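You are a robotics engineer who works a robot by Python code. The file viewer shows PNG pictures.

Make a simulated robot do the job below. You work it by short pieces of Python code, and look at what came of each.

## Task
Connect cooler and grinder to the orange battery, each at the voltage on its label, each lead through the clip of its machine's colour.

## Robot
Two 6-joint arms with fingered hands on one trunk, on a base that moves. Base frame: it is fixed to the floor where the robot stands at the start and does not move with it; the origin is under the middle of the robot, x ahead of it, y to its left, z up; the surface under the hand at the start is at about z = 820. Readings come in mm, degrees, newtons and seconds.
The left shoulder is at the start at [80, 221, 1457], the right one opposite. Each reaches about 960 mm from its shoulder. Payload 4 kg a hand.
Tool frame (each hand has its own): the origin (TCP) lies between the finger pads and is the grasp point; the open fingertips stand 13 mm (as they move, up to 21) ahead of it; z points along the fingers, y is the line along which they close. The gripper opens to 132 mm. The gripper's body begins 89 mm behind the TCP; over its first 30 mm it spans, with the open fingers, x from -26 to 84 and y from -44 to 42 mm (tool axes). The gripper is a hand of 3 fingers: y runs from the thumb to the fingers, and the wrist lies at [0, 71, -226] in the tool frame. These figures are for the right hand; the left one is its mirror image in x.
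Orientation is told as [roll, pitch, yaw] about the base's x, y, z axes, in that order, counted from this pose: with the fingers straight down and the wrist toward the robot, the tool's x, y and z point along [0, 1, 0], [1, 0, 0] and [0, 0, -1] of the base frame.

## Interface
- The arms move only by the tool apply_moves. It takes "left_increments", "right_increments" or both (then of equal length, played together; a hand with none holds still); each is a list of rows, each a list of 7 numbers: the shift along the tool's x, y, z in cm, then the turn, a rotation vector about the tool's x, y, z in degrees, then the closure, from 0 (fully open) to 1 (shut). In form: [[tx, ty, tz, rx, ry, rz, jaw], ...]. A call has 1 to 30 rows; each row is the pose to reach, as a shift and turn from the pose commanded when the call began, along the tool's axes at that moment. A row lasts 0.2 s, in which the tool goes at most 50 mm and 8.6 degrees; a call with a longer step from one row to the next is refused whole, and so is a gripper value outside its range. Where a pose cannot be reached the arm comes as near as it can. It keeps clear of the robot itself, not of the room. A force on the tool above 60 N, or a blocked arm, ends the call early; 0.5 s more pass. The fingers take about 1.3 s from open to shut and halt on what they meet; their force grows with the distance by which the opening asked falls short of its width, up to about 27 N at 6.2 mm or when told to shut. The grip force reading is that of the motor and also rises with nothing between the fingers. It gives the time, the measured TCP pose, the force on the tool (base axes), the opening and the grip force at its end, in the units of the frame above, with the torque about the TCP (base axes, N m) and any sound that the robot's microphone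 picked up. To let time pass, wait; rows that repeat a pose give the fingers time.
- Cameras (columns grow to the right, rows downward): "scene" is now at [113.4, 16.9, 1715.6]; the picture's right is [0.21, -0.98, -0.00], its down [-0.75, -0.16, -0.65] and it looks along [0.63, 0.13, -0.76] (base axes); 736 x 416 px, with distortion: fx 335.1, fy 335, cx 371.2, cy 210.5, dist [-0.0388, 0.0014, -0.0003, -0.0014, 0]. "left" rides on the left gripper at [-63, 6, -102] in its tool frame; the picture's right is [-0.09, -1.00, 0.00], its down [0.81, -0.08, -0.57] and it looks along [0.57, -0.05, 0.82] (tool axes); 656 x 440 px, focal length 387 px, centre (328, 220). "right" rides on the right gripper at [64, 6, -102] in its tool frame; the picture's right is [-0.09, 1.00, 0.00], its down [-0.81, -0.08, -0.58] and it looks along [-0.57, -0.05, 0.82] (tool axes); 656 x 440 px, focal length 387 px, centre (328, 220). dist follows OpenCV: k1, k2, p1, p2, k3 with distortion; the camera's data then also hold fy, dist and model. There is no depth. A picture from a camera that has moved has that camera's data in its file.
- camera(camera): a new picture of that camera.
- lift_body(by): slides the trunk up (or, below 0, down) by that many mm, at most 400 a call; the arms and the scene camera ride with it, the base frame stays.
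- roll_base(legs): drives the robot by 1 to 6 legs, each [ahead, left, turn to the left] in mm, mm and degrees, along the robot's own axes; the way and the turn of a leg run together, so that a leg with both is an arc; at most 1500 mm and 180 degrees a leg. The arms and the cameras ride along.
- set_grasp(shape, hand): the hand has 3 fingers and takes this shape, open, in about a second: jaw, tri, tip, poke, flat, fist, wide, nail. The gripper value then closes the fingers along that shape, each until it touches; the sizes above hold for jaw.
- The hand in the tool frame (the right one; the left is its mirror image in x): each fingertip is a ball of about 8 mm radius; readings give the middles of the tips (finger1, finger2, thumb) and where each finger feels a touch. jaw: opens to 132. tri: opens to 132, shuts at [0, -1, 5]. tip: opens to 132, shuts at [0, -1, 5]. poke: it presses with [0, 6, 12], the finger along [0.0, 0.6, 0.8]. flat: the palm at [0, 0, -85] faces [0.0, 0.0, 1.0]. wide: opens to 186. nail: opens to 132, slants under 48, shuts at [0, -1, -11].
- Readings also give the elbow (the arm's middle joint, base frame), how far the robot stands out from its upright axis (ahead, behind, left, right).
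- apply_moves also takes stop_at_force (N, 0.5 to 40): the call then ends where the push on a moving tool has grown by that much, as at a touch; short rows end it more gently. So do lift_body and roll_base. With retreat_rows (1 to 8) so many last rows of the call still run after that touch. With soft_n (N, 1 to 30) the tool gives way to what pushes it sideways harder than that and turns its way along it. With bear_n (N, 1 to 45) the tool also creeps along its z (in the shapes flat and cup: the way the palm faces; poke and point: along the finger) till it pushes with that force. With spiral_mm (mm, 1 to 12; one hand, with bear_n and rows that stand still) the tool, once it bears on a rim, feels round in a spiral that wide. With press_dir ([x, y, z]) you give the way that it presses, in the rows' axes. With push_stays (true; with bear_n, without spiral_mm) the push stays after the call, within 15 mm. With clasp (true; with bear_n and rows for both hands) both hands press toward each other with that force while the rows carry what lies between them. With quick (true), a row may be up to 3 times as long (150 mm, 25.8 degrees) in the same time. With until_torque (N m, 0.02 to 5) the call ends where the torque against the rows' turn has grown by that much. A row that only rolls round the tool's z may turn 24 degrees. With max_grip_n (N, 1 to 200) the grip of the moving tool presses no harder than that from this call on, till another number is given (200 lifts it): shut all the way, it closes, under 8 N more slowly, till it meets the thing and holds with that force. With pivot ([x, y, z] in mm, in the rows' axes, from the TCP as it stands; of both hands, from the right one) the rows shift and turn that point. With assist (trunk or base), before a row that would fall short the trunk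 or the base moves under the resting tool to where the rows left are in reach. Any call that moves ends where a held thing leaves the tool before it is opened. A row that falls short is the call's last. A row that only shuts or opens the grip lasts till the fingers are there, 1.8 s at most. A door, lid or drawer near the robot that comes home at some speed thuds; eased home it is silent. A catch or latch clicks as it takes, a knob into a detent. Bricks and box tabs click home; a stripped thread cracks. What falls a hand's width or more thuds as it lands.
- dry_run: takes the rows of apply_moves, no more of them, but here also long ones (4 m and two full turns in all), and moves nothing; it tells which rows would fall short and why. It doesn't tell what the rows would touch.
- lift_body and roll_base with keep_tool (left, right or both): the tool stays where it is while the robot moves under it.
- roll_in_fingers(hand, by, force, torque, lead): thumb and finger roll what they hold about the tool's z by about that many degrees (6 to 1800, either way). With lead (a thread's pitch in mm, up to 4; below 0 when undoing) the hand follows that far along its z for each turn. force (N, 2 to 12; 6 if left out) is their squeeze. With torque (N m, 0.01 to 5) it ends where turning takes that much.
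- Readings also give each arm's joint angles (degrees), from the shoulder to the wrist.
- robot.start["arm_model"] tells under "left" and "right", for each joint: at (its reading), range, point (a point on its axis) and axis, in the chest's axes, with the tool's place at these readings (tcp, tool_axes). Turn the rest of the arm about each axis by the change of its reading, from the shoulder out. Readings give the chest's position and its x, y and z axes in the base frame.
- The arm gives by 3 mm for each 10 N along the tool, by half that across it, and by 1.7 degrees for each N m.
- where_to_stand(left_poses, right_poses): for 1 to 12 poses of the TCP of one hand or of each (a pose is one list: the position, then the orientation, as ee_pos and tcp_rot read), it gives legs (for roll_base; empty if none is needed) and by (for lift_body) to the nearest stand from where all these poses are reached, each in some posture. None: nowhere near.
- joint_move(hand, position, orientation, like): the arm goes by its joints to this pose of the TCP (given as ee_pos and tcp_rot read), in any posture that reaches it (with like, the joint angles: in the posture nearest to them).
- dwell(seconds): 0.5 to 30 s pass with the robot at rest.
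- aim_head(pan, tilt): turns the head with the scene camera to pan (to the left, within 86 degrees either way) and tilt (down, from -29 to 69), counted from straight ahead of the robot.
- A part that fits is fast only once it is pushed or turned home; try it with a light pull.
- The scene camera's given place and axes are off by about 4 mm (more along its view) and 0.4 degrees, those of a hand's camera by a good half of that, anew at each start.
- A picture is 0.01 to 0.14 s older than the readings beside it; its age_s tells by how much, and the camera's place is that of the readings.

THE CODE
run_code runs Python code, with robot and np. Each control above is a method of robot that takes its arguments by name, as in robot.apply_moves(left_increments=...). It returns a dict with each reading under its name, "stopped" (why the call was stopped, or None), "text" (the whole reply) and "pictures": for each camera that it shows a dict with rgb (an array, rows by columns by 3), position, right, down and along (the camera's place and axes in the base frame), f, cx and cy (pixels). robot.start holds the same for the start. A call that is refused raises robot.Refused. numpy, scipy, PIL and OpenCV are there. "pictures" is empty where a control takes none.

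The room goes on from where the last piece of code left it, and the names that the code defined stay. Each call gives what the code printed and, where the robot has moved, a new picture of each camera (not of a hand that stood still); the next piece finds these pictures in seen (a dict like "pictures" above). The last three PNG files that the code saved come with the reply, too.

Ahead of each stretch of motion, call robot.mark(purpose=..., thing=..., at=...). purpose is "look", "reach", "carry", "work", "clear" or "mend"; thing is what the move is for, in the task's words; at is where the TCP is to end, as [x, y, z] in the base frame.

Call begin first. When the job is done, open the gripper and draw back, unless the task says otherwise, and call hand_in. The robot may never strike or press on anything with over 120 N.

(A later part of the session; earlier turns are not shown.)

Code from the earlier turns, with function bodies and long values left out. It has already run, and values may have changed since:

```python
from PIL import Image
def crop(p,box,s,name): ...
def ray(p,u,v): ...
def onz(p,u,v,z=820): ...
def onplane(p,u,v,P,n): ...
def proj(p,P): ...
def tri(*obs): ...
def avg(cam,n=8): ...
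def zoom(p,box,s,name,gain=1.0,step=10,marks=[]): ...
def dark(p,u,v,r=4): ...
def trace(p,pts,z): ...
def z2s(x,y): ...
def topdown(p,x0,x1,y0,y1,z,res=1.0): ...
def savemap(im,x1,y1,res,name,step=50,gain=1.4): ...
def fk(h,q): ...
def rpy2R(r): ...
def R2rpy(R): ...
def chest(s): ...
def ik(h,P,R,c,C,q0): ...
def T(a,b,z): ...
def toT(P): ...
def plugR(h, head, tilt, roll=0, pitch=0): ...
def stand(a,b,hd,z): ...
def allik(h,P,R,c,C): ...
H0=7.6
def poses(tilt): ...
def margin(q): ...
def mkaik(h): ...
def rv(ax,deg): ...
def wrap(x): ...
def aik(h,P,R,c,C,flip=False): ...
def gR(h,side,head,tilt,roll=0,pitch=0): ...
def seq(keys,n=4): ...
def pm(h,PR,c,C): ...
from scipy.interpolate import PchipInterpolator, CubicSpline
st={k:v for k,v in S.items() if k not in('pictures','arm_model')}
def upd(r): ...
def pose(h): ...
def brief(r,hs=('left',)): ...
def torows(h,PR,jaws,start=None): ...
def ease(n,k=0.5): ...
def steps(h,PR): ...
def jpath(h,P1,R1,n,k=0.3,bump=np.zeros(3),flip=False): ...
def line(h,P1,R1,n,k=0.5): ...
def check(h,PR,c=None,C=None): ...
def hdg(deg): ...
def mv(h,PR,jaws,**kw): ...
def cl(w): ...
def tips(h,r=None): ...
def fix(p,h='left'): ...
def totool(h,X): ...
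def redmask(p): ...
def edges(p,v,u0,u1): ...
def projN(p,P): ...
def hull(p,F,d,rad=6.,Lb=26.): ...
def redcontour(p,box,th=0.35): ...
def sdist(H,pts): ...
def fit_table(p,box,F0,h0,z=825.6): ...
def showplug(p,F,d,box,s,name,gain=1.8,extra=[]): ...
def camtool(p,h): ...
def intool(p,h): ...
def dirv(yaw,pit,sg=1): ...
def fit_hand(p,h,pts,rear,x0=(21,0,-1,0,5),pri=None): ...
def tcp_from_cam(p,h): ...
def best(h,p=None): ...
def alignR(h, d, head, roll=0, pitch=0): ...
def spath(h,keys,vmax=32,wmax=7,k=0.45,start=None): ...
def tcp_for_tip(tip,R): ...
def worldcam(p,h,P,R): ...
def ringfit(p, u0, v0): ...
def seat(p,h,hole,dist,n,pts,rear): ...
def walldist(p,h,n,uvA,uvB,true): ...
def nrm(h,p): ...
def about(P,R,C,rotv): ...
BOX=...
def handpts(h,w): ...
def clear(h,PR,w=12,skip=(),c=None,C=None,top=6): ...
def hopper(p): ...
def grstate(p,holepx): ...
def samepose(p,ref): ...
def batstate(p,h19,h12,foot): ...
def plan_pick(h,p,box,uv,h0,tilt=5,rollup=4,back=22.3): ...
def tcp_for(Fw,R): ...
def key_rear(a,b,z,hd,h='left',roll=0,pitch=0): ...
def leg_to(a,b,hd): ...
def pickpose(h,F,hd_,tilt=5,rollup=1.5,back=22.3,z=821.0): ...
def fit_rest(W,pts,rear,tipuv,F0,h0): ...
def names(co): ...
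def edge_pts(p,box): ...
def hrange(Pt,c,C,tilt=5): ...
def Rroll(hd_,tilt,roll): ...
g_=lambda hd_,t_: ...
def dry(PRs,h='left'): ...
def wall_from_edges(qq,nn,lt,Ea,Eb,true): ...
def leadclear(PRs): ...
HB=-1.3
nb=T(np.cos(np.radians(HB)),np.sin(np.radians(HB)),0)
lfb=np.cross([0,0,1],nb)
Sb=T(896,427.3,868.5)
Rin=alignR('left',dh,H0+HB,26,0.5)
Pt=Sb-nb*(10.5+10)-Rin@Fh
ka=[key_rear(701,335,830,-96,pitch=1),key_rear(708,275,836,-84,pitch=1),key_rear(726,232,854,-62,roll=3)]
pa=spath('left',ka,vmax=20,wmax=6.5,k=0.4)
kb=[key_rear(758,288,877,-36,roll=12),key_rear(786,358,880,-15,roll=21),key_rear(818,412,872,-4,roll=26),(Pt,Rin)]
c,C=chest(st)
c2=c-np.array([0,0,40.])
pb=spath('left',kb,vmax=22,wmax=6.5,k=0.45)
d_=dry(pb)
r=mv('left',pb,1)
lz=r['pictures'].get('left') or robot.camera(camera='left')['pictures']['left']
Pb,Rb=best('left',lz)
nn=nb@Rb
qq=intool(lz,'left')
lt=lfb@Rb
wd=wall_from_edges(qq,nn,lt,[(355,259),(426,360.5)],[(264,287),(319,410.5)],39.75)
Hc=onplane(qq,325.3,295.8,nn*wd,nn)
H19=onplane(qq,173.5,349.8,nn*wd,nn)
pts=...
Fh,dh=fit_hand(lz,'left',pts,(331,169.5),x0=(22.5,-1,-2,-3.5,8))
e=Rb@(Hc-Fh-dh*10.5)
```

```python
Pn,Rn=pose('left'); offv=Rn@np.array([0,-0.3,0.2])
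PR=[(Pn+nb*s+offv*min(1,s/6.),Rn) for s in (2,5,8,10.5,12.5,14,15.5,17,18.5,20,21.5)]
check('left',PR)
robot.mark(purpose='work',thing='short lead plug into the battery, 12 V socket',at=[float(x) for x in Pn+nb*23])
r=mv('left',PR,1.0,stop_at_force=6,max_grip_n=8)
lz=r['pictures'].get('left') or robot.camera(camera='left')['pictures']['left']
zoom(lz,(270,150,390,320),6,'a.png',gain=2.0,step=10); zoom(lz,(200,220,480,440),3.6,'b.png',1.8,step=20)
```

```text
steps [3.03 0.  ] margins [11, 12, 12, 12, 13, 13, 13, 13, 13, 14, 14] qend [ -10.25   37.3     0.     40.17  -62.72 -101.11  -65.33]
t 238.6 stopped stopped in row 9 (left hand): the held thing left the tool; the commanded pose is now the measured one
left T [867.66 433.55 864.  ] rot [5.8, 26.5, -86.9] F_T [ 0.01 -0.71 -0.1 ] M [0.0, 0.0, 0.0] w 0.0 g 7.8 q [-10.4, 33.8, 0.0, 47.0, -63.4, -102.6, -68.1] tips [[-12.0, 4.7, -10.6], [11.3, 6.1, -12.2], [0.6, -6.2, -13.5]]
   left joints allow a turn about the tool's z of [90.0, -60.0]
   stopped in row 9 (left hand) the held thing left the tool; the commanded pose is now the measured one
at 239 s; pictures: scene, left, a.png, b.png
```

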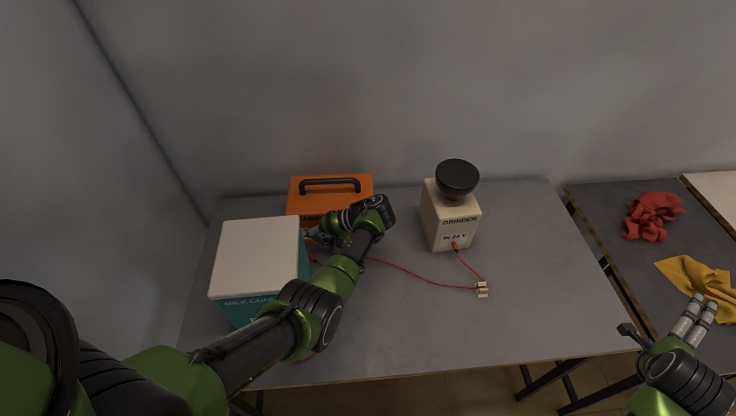

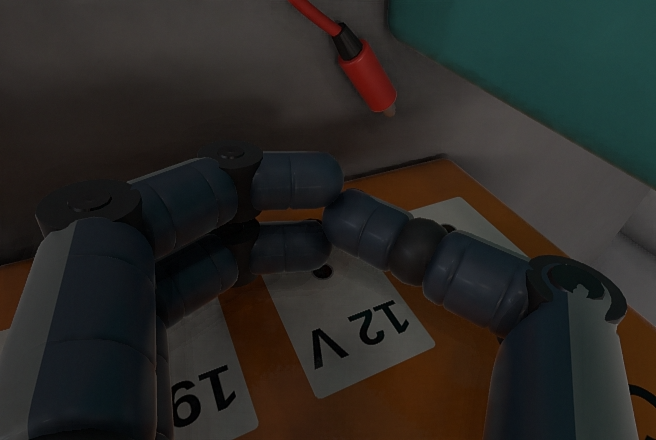

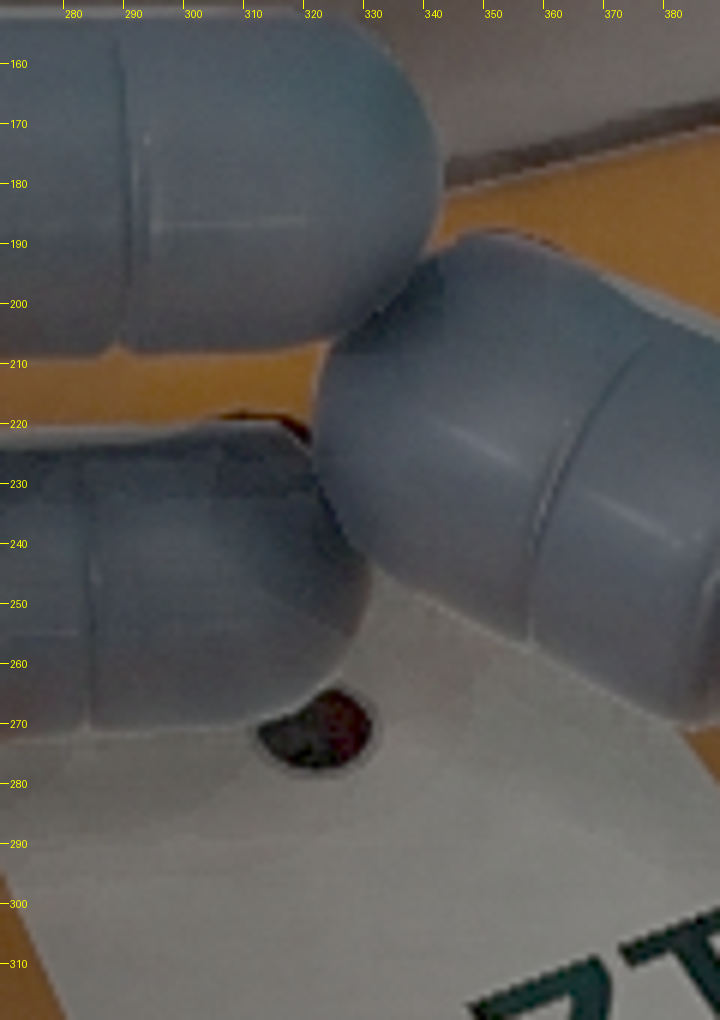

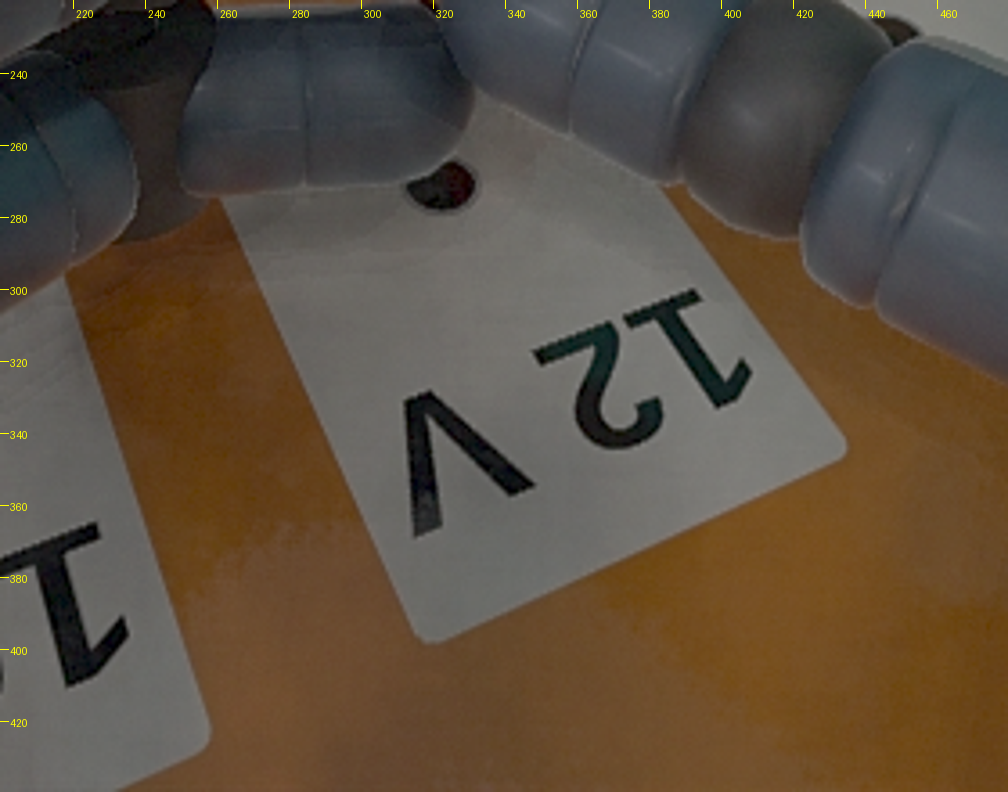

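```python
lz=avg('left',10); Pb,Rb=best('left',lz); W=worldcam(lz,'left',Pb,Rb); print(toT(Pb))
zoom(lz,(280,0,440,140),6.5,'a.png',2.0,step=10)
for nm,uv,z_ in [('front',(384,101),825.8),('rear',(340,31),826),('cord',(298,0),825),('coolcorner',(386,30),822),('c2',(384,0),822),('c3',(400,43),822),('c4',(450,72),822)]: print(nm,toT(onz(W,*uv,z_)))
sc=avg('scene',10); zoom(sc,(240,220,400,400),5.5,'b.png',1.5,step=10)
```

```text
[866.71 433.13 864.97]
front [860.29 476.9  825.8 ]
rear [831.32 455.48 826.  ]
cord [821.12 441.12 825.  ]
coolcorner [834.49 476.48 822.  ]
c2 [824.56 474.23 822.  ]
c3 [839.9  483.51 822.  ]
c4 [855.44 511.98 822.  ]
at 239 s; pictures: a.png, b.png
```

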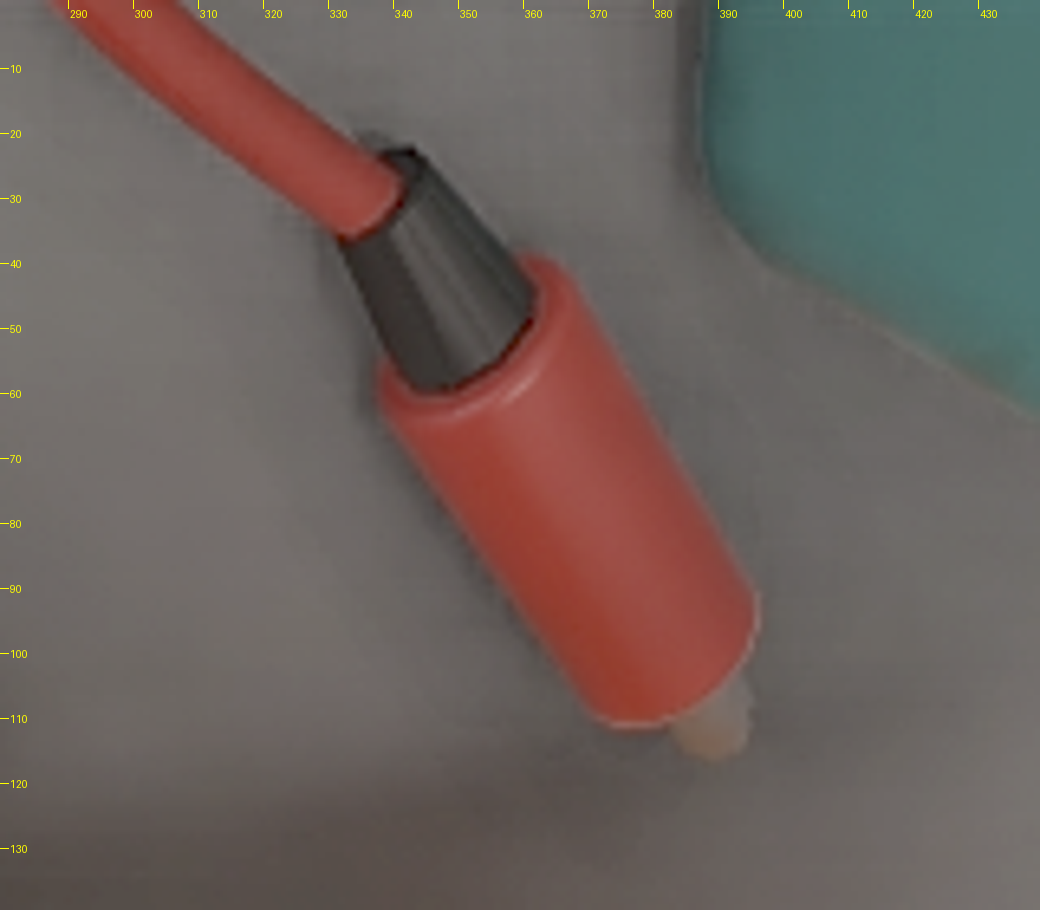

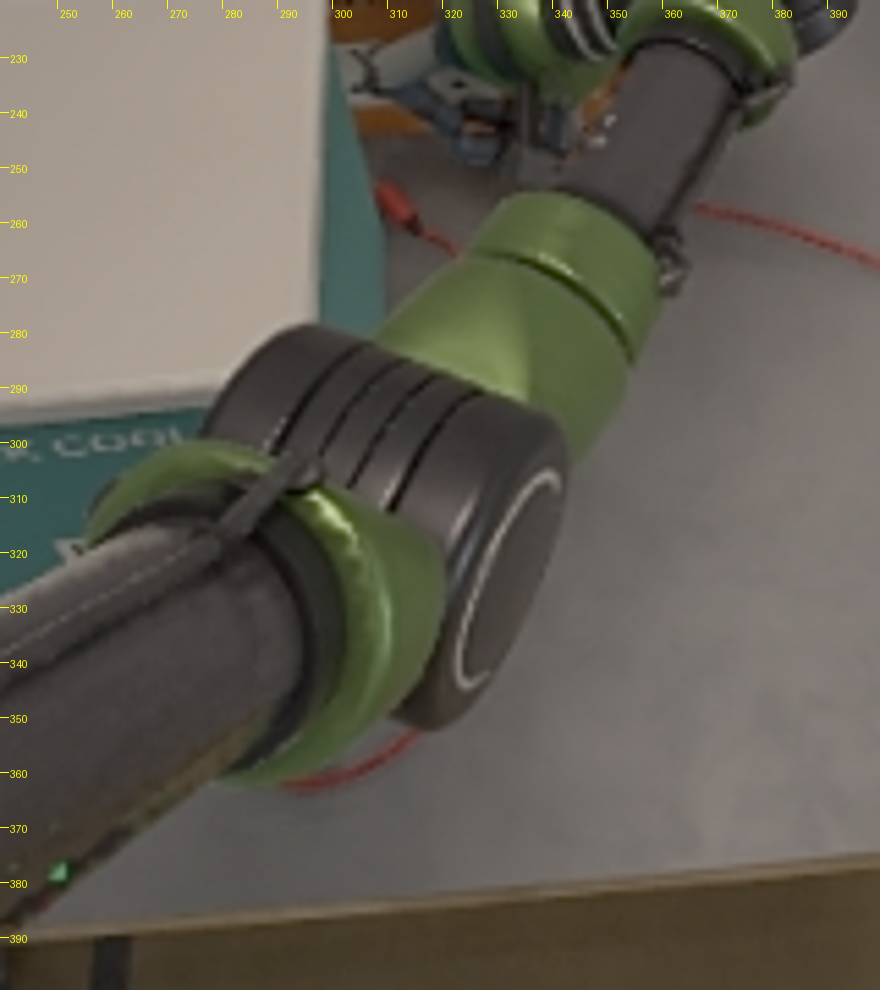

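```python
BOX['cool']=[(634,837),(472,652),(820,1028)]
Pn,Rn=pose('left')
ks=[(T(850,418,868),Rroll(-4,6,25)),(T(812,398,868),Rroll(-2,5,13)),(T(775,385,858),Rroll(5,3,-2))]
path=spath('left',ks,vmax=20,wmax=6,k=0.5); check('left',path); clear('left',path[:4],w=2,top=3); clear('left',path[4:],w=26,top=3); print(leadclear(path))
c,C=chest(st)
for dz_ in (0,40,80,120):
    print(dz_,[(hd_,round(aik('left',T(765,380,819),Rroll(hd_,3.5,-1),c+[0,0,dz_],C)[1])) for hd_ in (0,10,20,30,40,50,60)])
d_=dry(path); print(d_); assert d_.startswith('every')
robot.mark(purpose='mend',thing='dropped plug of the short lead: hook its cord',at=[float(x) for x in T(775,385,819)])
r=mv('left',path,[cl(3)]*4+[cl(26)]*(len(path)-4))
lz=avg('left',8); Image.fromarray(np.clip(255*(lz['rgb']/255.)**(1/1.8),0,255).astype(np.uint8)).resize((1312,880),Image.BICUBIC).save('a.png')
sc=avg('scene',8); zoom(sc,(240,220,400,400),5.5,'b.png',1.5,step=10)
```

```text
steps [19.07  6.22] margins [12, 10, 8, 7, 5, 3, 3, 2] qend [  -8.55   18.36    0.     79.56  -36.53 -112.78  -68.26]
clearance [((15.9, 'fd', 0), 'bat'), ((16.0, 'tm', 0), 'cool'), ((40.8, 'fd', 0), 'table')]
clearance [((10.9, 'tm', 3), 'cool'), ((27.9, 'forearm', 3), 'lid'), ((41.1, 'fd', 3), 'table')]
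[42, 36, 36, 39, 41, 41, 42, 43]
0 [(0, 9), (10, 4), (20, 0), (30, -4), (40, -7), (50, -9), (60, -11)]
40 [(0, 15), (10, 10), (20, 6), (30, 3), (40, 0), (50, -2), (60, -3)]
80 [(0, 21), (10, 17), (20, 13), (30, 11), (40, 9), (50, 7), (60, 7)]
120 [(0, 19), (10, 13), (20, 8), (30, 4), (40, 0), (50, -3), (60, -5)]
every row is in reach
t 240.7 stopped None
left T [775.   384.78 861.1 ] rot [3.1, -2.2, -77.5] F_T [ 0.66  0.42 -0.3 ] M [-0.02, -0.01, -0.01] w 26.6 g 0.0 q [-8.7, 17.5, 0.0, 81.6, -36.7, -113.5, -68.7] tips [[-12.0, 20.6, -10.1], [11.7, 19.7, -10.9], [-0.4, -21.9, -12.2]]
   left joints allow a turn about the tool's z of [100.0, 0.0]
at 241 s; pictures: scene, left, a.png, b.png
```

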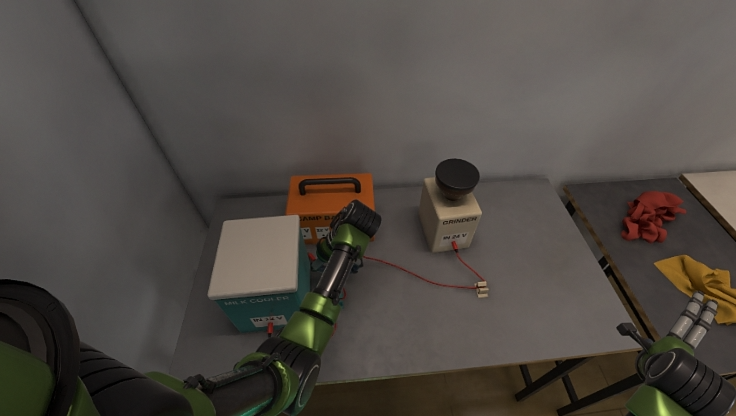

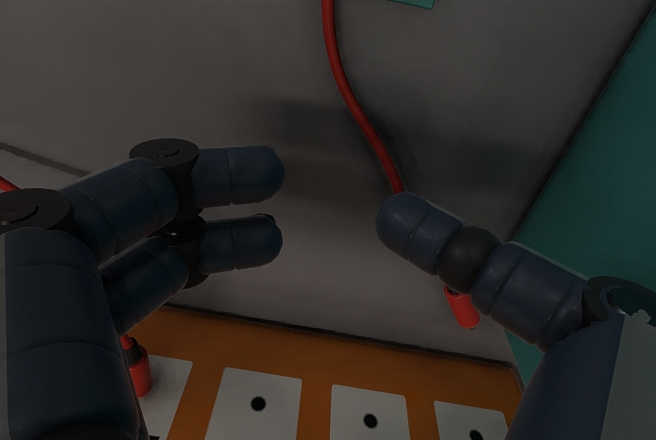

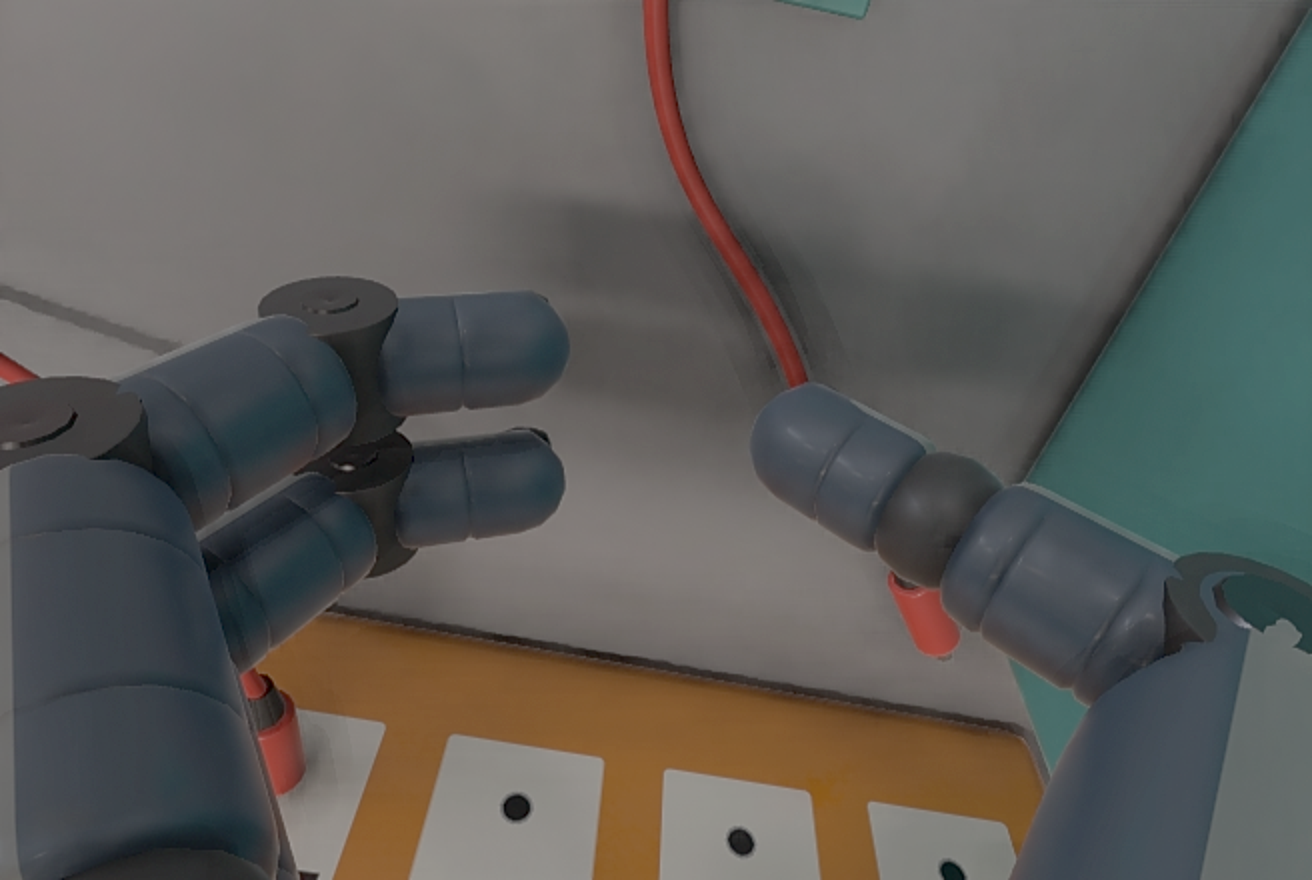

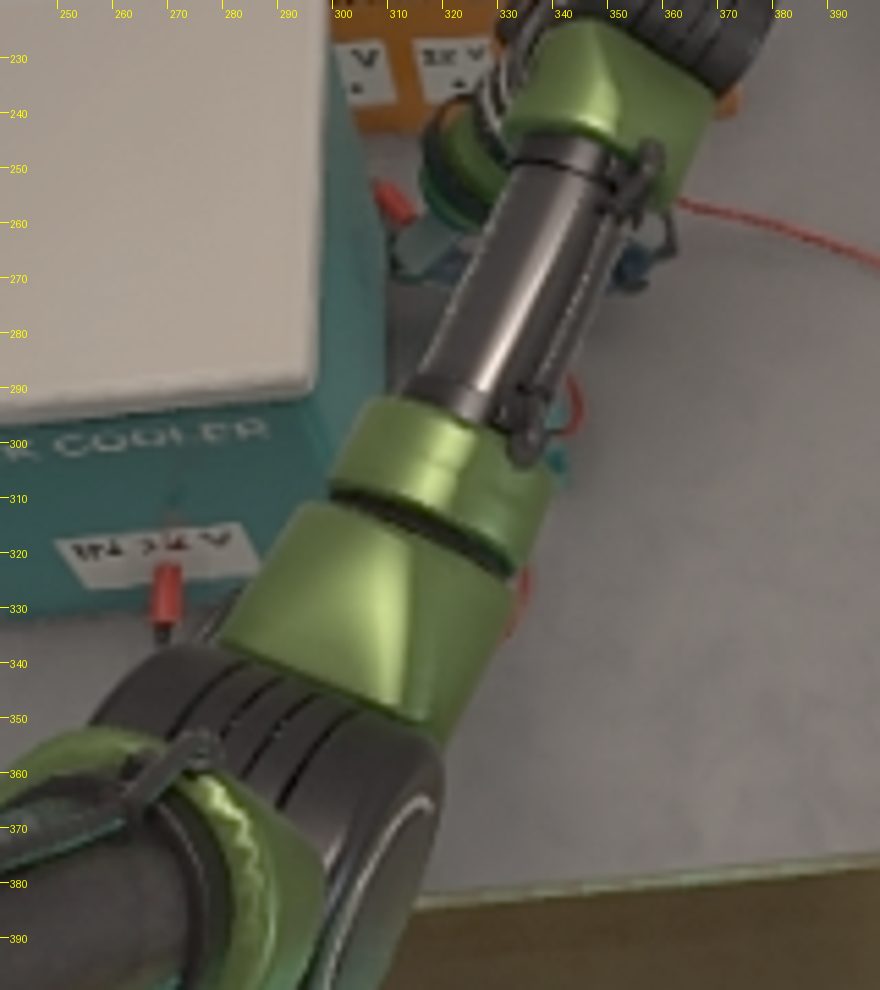

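```python
Pb,Rb=best('left',lz); W=worldcam(lz,'left',Pb,Rb)
cord=np.array([toT(onz(W,*uv,823.5)) for uv in [(328,0),(330,40),(340,80),(362,120),(385,158),(399,190)]]); print(cord)
print('plug front',toT(onz(W,469,321,826)),'scene U',[toT(onz(sc,*uv,824)).round().tolist() for uv in [(342.5,288),(345,294),(342,298),(335,326),(332,334)]])
def tract(path2,p0,L):
    p_=np.array(p0,float); o=[]
    for h_ in path2:
        d_=p_-h_; n_=np.linalg.norm(d_)
        if n_>L: p_=h_+d_/n_*L
        o.append((p_.round(),round(np.degrees(np.arctan2(d_[1],d_[0])))))
    return o
tk=np.array([(772,408),(777,345),(748,288),(695,263),(635,268),(590,298),(570,328)],float)
tt=np.r_[0,np.cumsum(np.linalg.norm(np.diff(tk,axis=0),axis=1))]; from scipy.interpolate import CubicSpline
cs_=CubicSpline(tt,tk); ss=np.linspace(0,tt[-1],200); tr=tract(cs_(ss),(846,466),95)
for i in range(0,200,22): print(cs_(ss[i]).round(),round(np.linalg.norm(cs_(ss[i])-[702,380])),tr[i])
c,C=chest(st)
for dz_ in (0,40): print(dz_,[(hd_,round(aik('left',T(660,290,819),Rroll(hd_,3.5,-1),c+[0,0,dz_],C)[1])) for hd_ in (-30,-20,-10,0,10,20)])
```

```text
[[726.53 374.59 823.5 ]
 [737.76 377.27 823.5 ]
 [749.87 383.04 823.5 ]
 [762.71 393.92 823.5 ]
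 [776.38 406.45 823.5 ]
 [789.8  416.16 823.5 ]]
plug front [861.8  476.29 826.  ] scene U [[737.0, 374.0, 824.0], [718.0, 367.0, 824.0], [707.0, 376.0, 824.0], [630.0, 397.0, 824.0], [610.0, 405.0, 824.0]]
[772. 408.] 75 (array([846., 466.]), 38)
[779. 372.] 77 (array([833., 450.]), 56)
[774. 334.] 86 (array([816., 419.]), 64)
[758. 300.] 98 (array([800., 385.]), 64)
[731. 275.] 108 (array([783., 355.]), 57)
[695. 263.] 117 (array([762., 330.]), 45)
[657. 262.] 126 (array([739., 312.]), 31)
[622. 274.] 133 (array([713., 300.]), 16)
[592. 296.] 138 (array([687., 297.]), 0)
[571. 326.] 142 (array([662., 300.]), -16)
0 [(-30, 14), (-20, 8), (-10, 3), (0, -2), (10, -7), (20, -10)]
40 [(-30, 19), (-20, 13), (-10, 8), (0, 4), (10, 0), (20, -4)]
at 241 s; pictures: none, as the robot has not moved
```

```python
Pn,Rn=pose('left'); off=Pn-Pb
Ra=Rroll(0,2.5,-3); th=np.array([-0.4,-21.9,-12.2])
Pg=T(760,408,830)-Ra@th+off; print(toT(Pg))
Pa=Pg.copy(); Pa[2]=829; Pe=Pg.copy(); Pe[2]=815
PR=line('left',Pa,Ra,3,0)+[(Pa+(Pe-Pa)*s,Ra) for s in np.linspace(0,1,5)[1:]]
check('left',PR); clear('left',PR[:5],w=26,top=3)
r=mv('left',PR,cl(26),stop_at_force=3)
ly=avg('left',4); zoom(ly,(180,60,520,340),3.4,'a.png',2.0,step=20)
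```

```text
[761.79 385.37 818.86]
steps [11.57  1.68] margins [4, 6, 8, 8, 9, 9, 10] qend [  -8.8    15.49    0.     76.65  -35.13 -105.36  -68.67]
clearance [((5.3, 'td', 4), 'table'), ((9.3, 'tm', 2), 'cool'), ((23.9, 'forearm', 4), 'lid')]
t 243.4 stopped stopped in row 7 (left hand): the force on the tool changed by as much as was asked; the commanded pose now lies on the row's line, as far along as the tool got
left T [762.03 385.1  819.5 ] rot [2.6, -2.7, -82.4] F_T [-0.09  0.11  0.  ] M [0.02, -0.01, -0.02] w 27.1 g 0.0 q [-9.3, 14.9, 0.0, 78.8, -35.6, -106.7, -69.0] tips [[-12.0, 20.6, -10.1], [11.7, 19.7, -10.9], [-0.4, -21.9, -12.2]]
   left_touch [None, None, [-5.3, -20.9, -2.1]]
   left joints allow a turn about the tool's z of [100.0, -10.0]
   stopped in row 7 (left hand) the force on the tool changed by as much as was asked; the commanded pose now lies on the row's line, as far along as the tool got
at 243 s; pictures: scene, left, a.png
```

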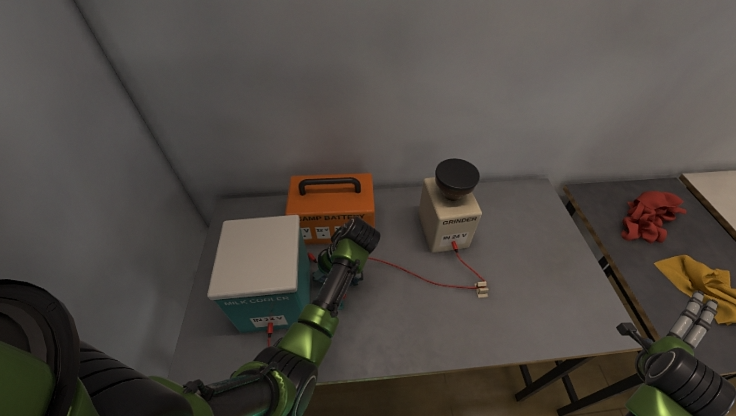

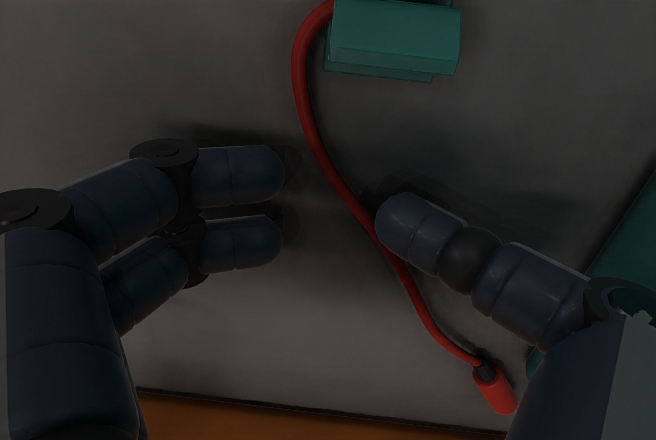

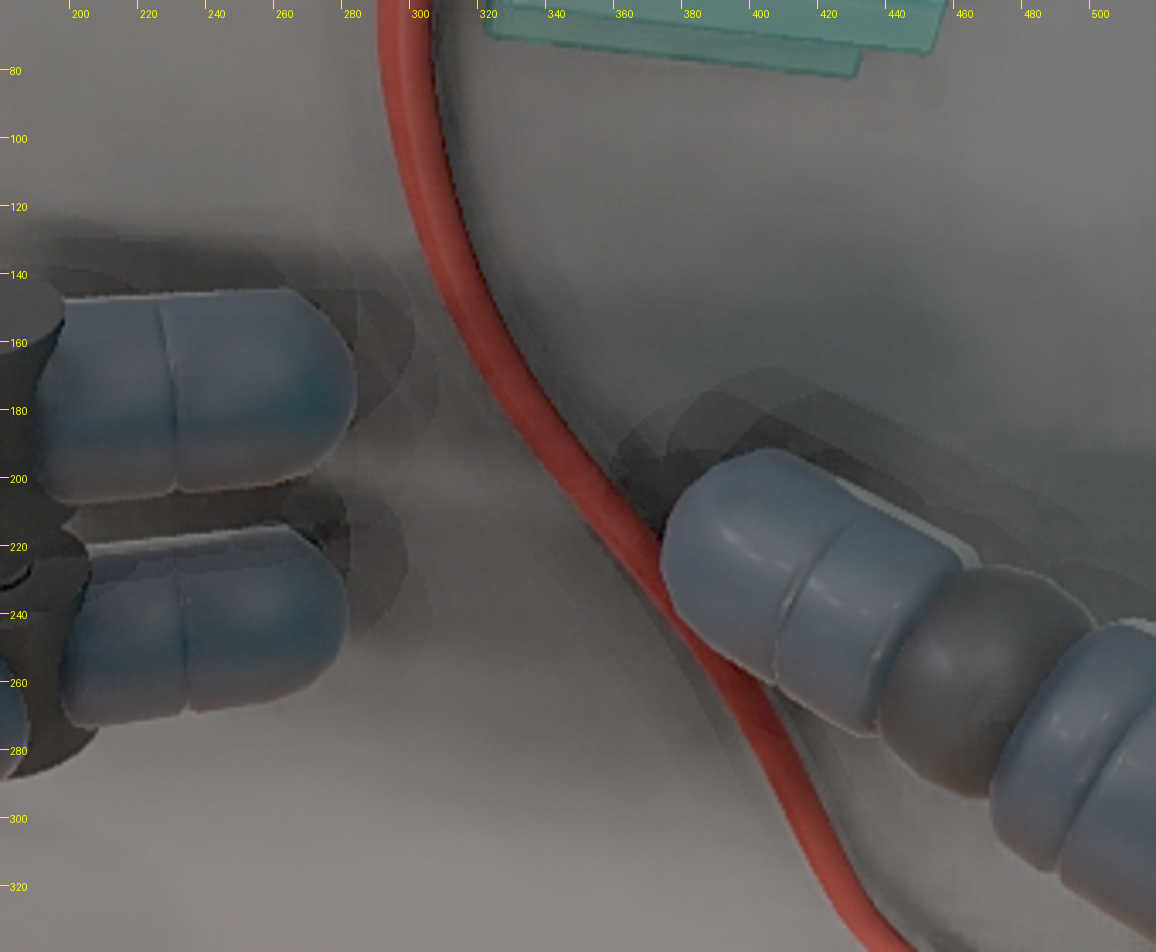

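```python
Pn,Rn=pose('left'); t0=toT(Pn+Rn@th); print(t0)
tk=np.array([t0[:2],(765,345),(742,290),(692,264),(635,268),(590,298),(570,328)],float); hk=[0,-12,-35,-58,-75,-85,-90]
tt=np.r_[0,np.cumsum(np.linalg.norm(np.diff(tk,axis=0),axis=1))]; cs_=CubicSpline(tt,tk); ch_=PchipInterpolator(tt,hk)
def hookpose(s,z):
    R_=Rroll(float(ch_(s)),2.5,-2.8); return T(*cs_(s),z)-R_@th,R_
s1=tt[2]+12
PR=[hookpose(s*s1,t0[2]) for s in ease(11,0.4)]; check('left',PR); clear('left',PR,w=26,top=3,skip=('table',)); print(leadclear(PR))
PRall=[hookpose(s,t0[2]) for s in np.linspace(0,tt[-1],20)]; print(dry(PRall)); clear('left',PRall,w=26,top=3,skip=('table',))
robot.mark(purpose='mend',thing='dropped plug of the short lead: draw it into the open by its cord',at=[float(x) for x in PRall[-1][0]])
r=mv('left',PR,cl(26),bear_n=2.5)
ly=avg('left',4); Image.fromarray(np.clip(255*(ly['rgb']/255.)**(1/1.8),0,255).astype(np.uint8)).resize((1312,880),Image.BICUBIC).save('a.png')
sc=avg('scene',6); zoom(sc,(240,220,420,400),5.5,'b.png',1.5,step=10)
```

```text
[761.07 407.55 830.62]
steps [15.35  5.74] margins [9, 10, 11, 12, 13, 14, 16, 18, 20, 22, 23] qend [-24.24  13.92   0.    79.6  -37.18 -91.84 -89.41]
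clearance [((17.4, 'tm', 0), 'cool'), ((28.2, 'forearm', 0), 'lid'), ((33.4, 'fd', 0), 'clipT')]
[37, 33, 31, 31, 32, 35, 33, 34, 39, 42, 46]
every row is in reach
clearance [((9.7, 'tm', 0), 'cool'), ((24.2, 'forearm', 0), 'lid'), ((28.9, 'fd', 0), 'clipT')]
t 246.1 stopped None
left T [720.71 263.7  819.5 ] rot [2.5, -2.9, -122.1] F_T [0.48 1.35 1.6 ] M [0.04, -0.04, 0.02] w 26.9 g 0.2 q [-24.5, 13.6, 0.0, 80.5, -37.1, -92.5, -89.3] tips [[-12.0, 20.6, -10.1], [11.7, 19.7, -10.9], [-0.4, -21.9, -12.2]]
   left joints allow a turn about the tool's z of [70.0, -40.0]
at 247 s; pictures: scene, left, a.png, b.png
```

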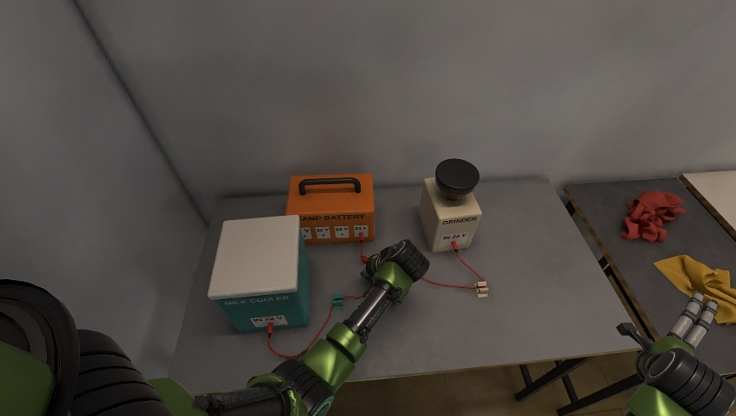

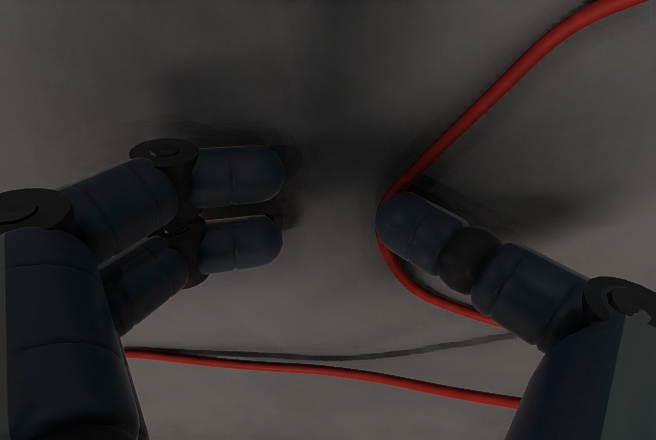

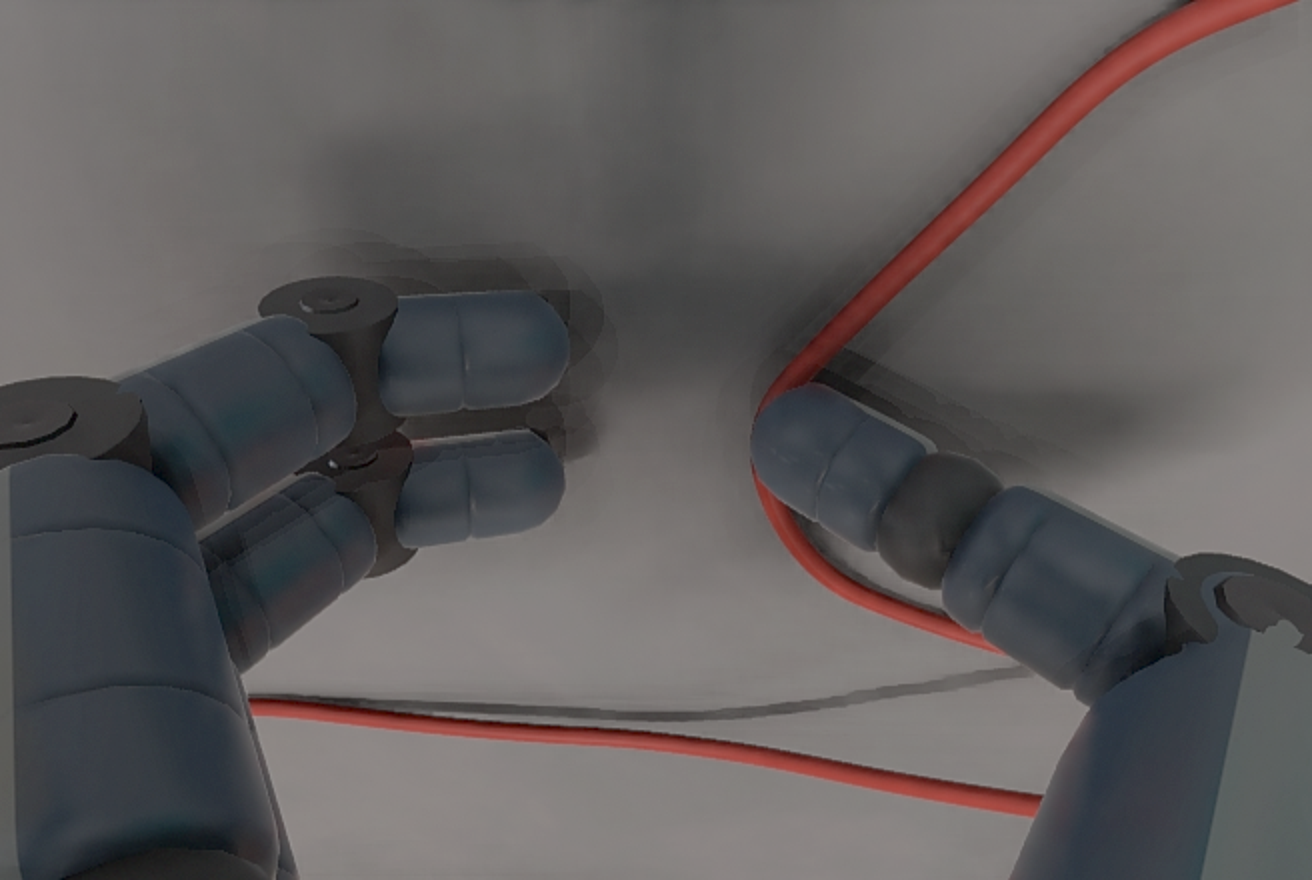

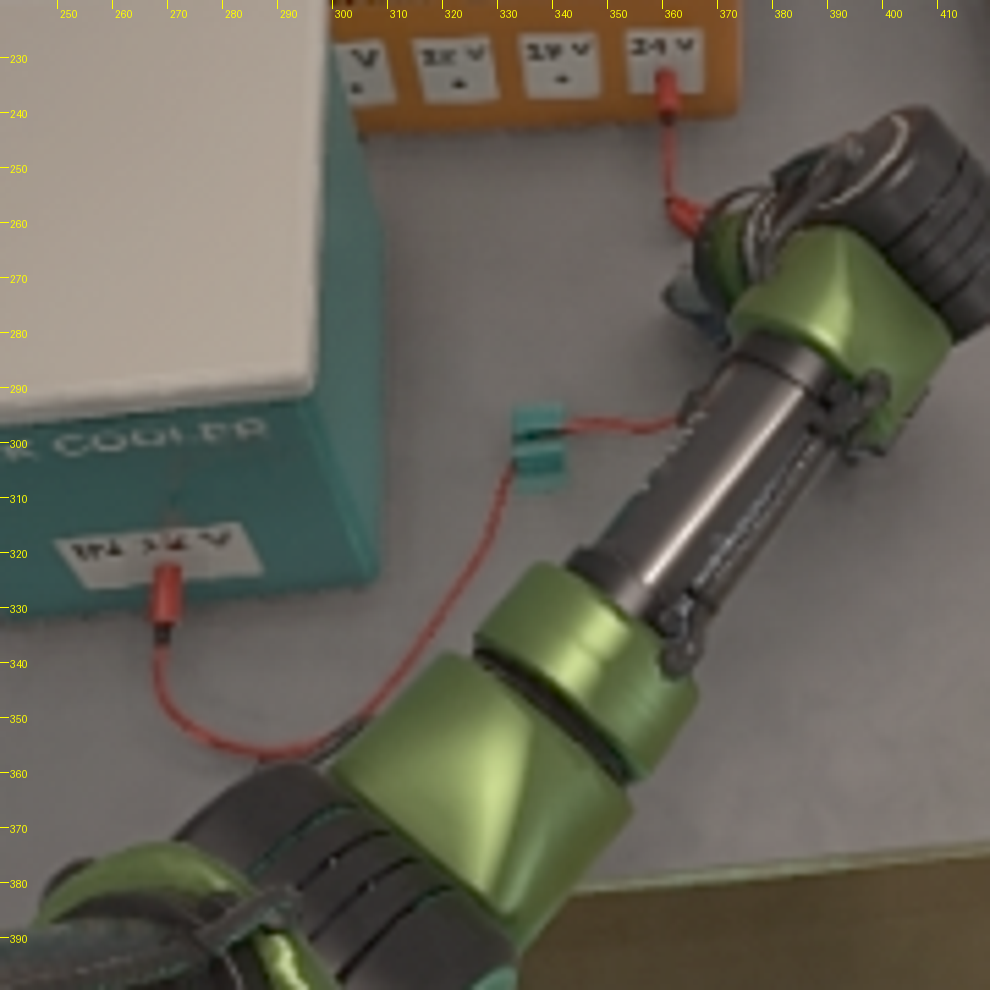

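```python
Pn,Rn=pose('left'); t1=toT(Pn+Rn@th); print(t1,'plug',toT(onz(sc,362,257.5,826)),toT(onz(sc,366,262,826)))
Pb,Rb=best('left',ly); W=worldcam(ly,'left',Pb,Rb); print([toT(onz(W,*uv,823)).round().tolist() for uv in [(640,3),(570,30),(480,110),(400,190),(385,255),(420,293),(500,322)]])
ss=np.linspace(s1,tt[-1],200); tr=tract(cs_(ss),(822,308),92)
for i in range(0,200,25): print(cs_(ss[i]).round(),round(np.linalg.norm(cs_(ss[i])-[702,380])),tr[i])
s2=s1+0.82*(tt[-1]-s1)
PR=[hookpose(s1+s*(s2-s1),t1[2]) for s in ease(12,0.4)]; check('left',PR); print(dry(PR))
r=mv('left',PR,cl(26),bear_n=2.5)
ly=avg('left',4); Image.fromarray(np.clip(255*(ly['rgb']/255.)**(1/1.8),0,255).astype(np.uint8)).resize((1312,880),Image.BICUBIC).save('a.png')
sc=avg('scene',6); zoom(sc,(240,220,420,400),5.5,'b.png',1.5,step=10)
```

```text
[734.35 281.6  830.55] plug [830.77 311.85 826.  ] [814.12 301.23 826.  ]
[[713.0, 349.0, 823.0], [710.0, 335.0, 823.0], [717.0, 312.0, 823.0], [727.0, 284.0, 823.0], [747.0, 268.0, 823.0], [770.0, 270.0, 823.0], [800.0, 288.0, 823.0]]
[733. 282.] 103 (array([821., 308.]), 16)
[712. 270.] 111 (array([799., 300.]), 19)
[688. 263.] 117 (array([775., 292.]), 18)
[664. 262.] 124 (array([753., 285.]), 15)
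[640. 266.] 129 (array([731., 281.]), 9)
[618. 276.] 134 (array([710., 279.]), 2)
[598. 290.] 137 (array([689., 280.]), -7)
[582. 308.] 140 (array([670., 283.]), -16)
steps [16.78  5.31] margins [25, 26, 28, 30, 32, 33, 35, 36, 37, 38, 39, 38] qend [ -34.35  -12.49    0.    109.24  -30.04  -74.57 -120.4 ]
every row is in reach
t 249.6 stopped None
left T [566.19 296.52 820.6 ] rot [2.6, -2.6, -167.9] F_T [ 2.09 -1.69  3.  ] M [0.01, -0.05, -0.02] w 26.8 g 0.1 q [-35.3, -12.9, 0.0, 109.9, -30.5, -74.9, -119.7] tips [[-12.0, 20.6, -10.1], [11.7, 19.7, -10.9], [-0.4, -21.9, -12.2]]
   left_touch [None, None, [-5.1, -21.3, -2.3]]
   left joints allow a turn about the tool's z of [40.0, -60.0]
at 250 s; pictures: scene, left, a.png, b.png
```

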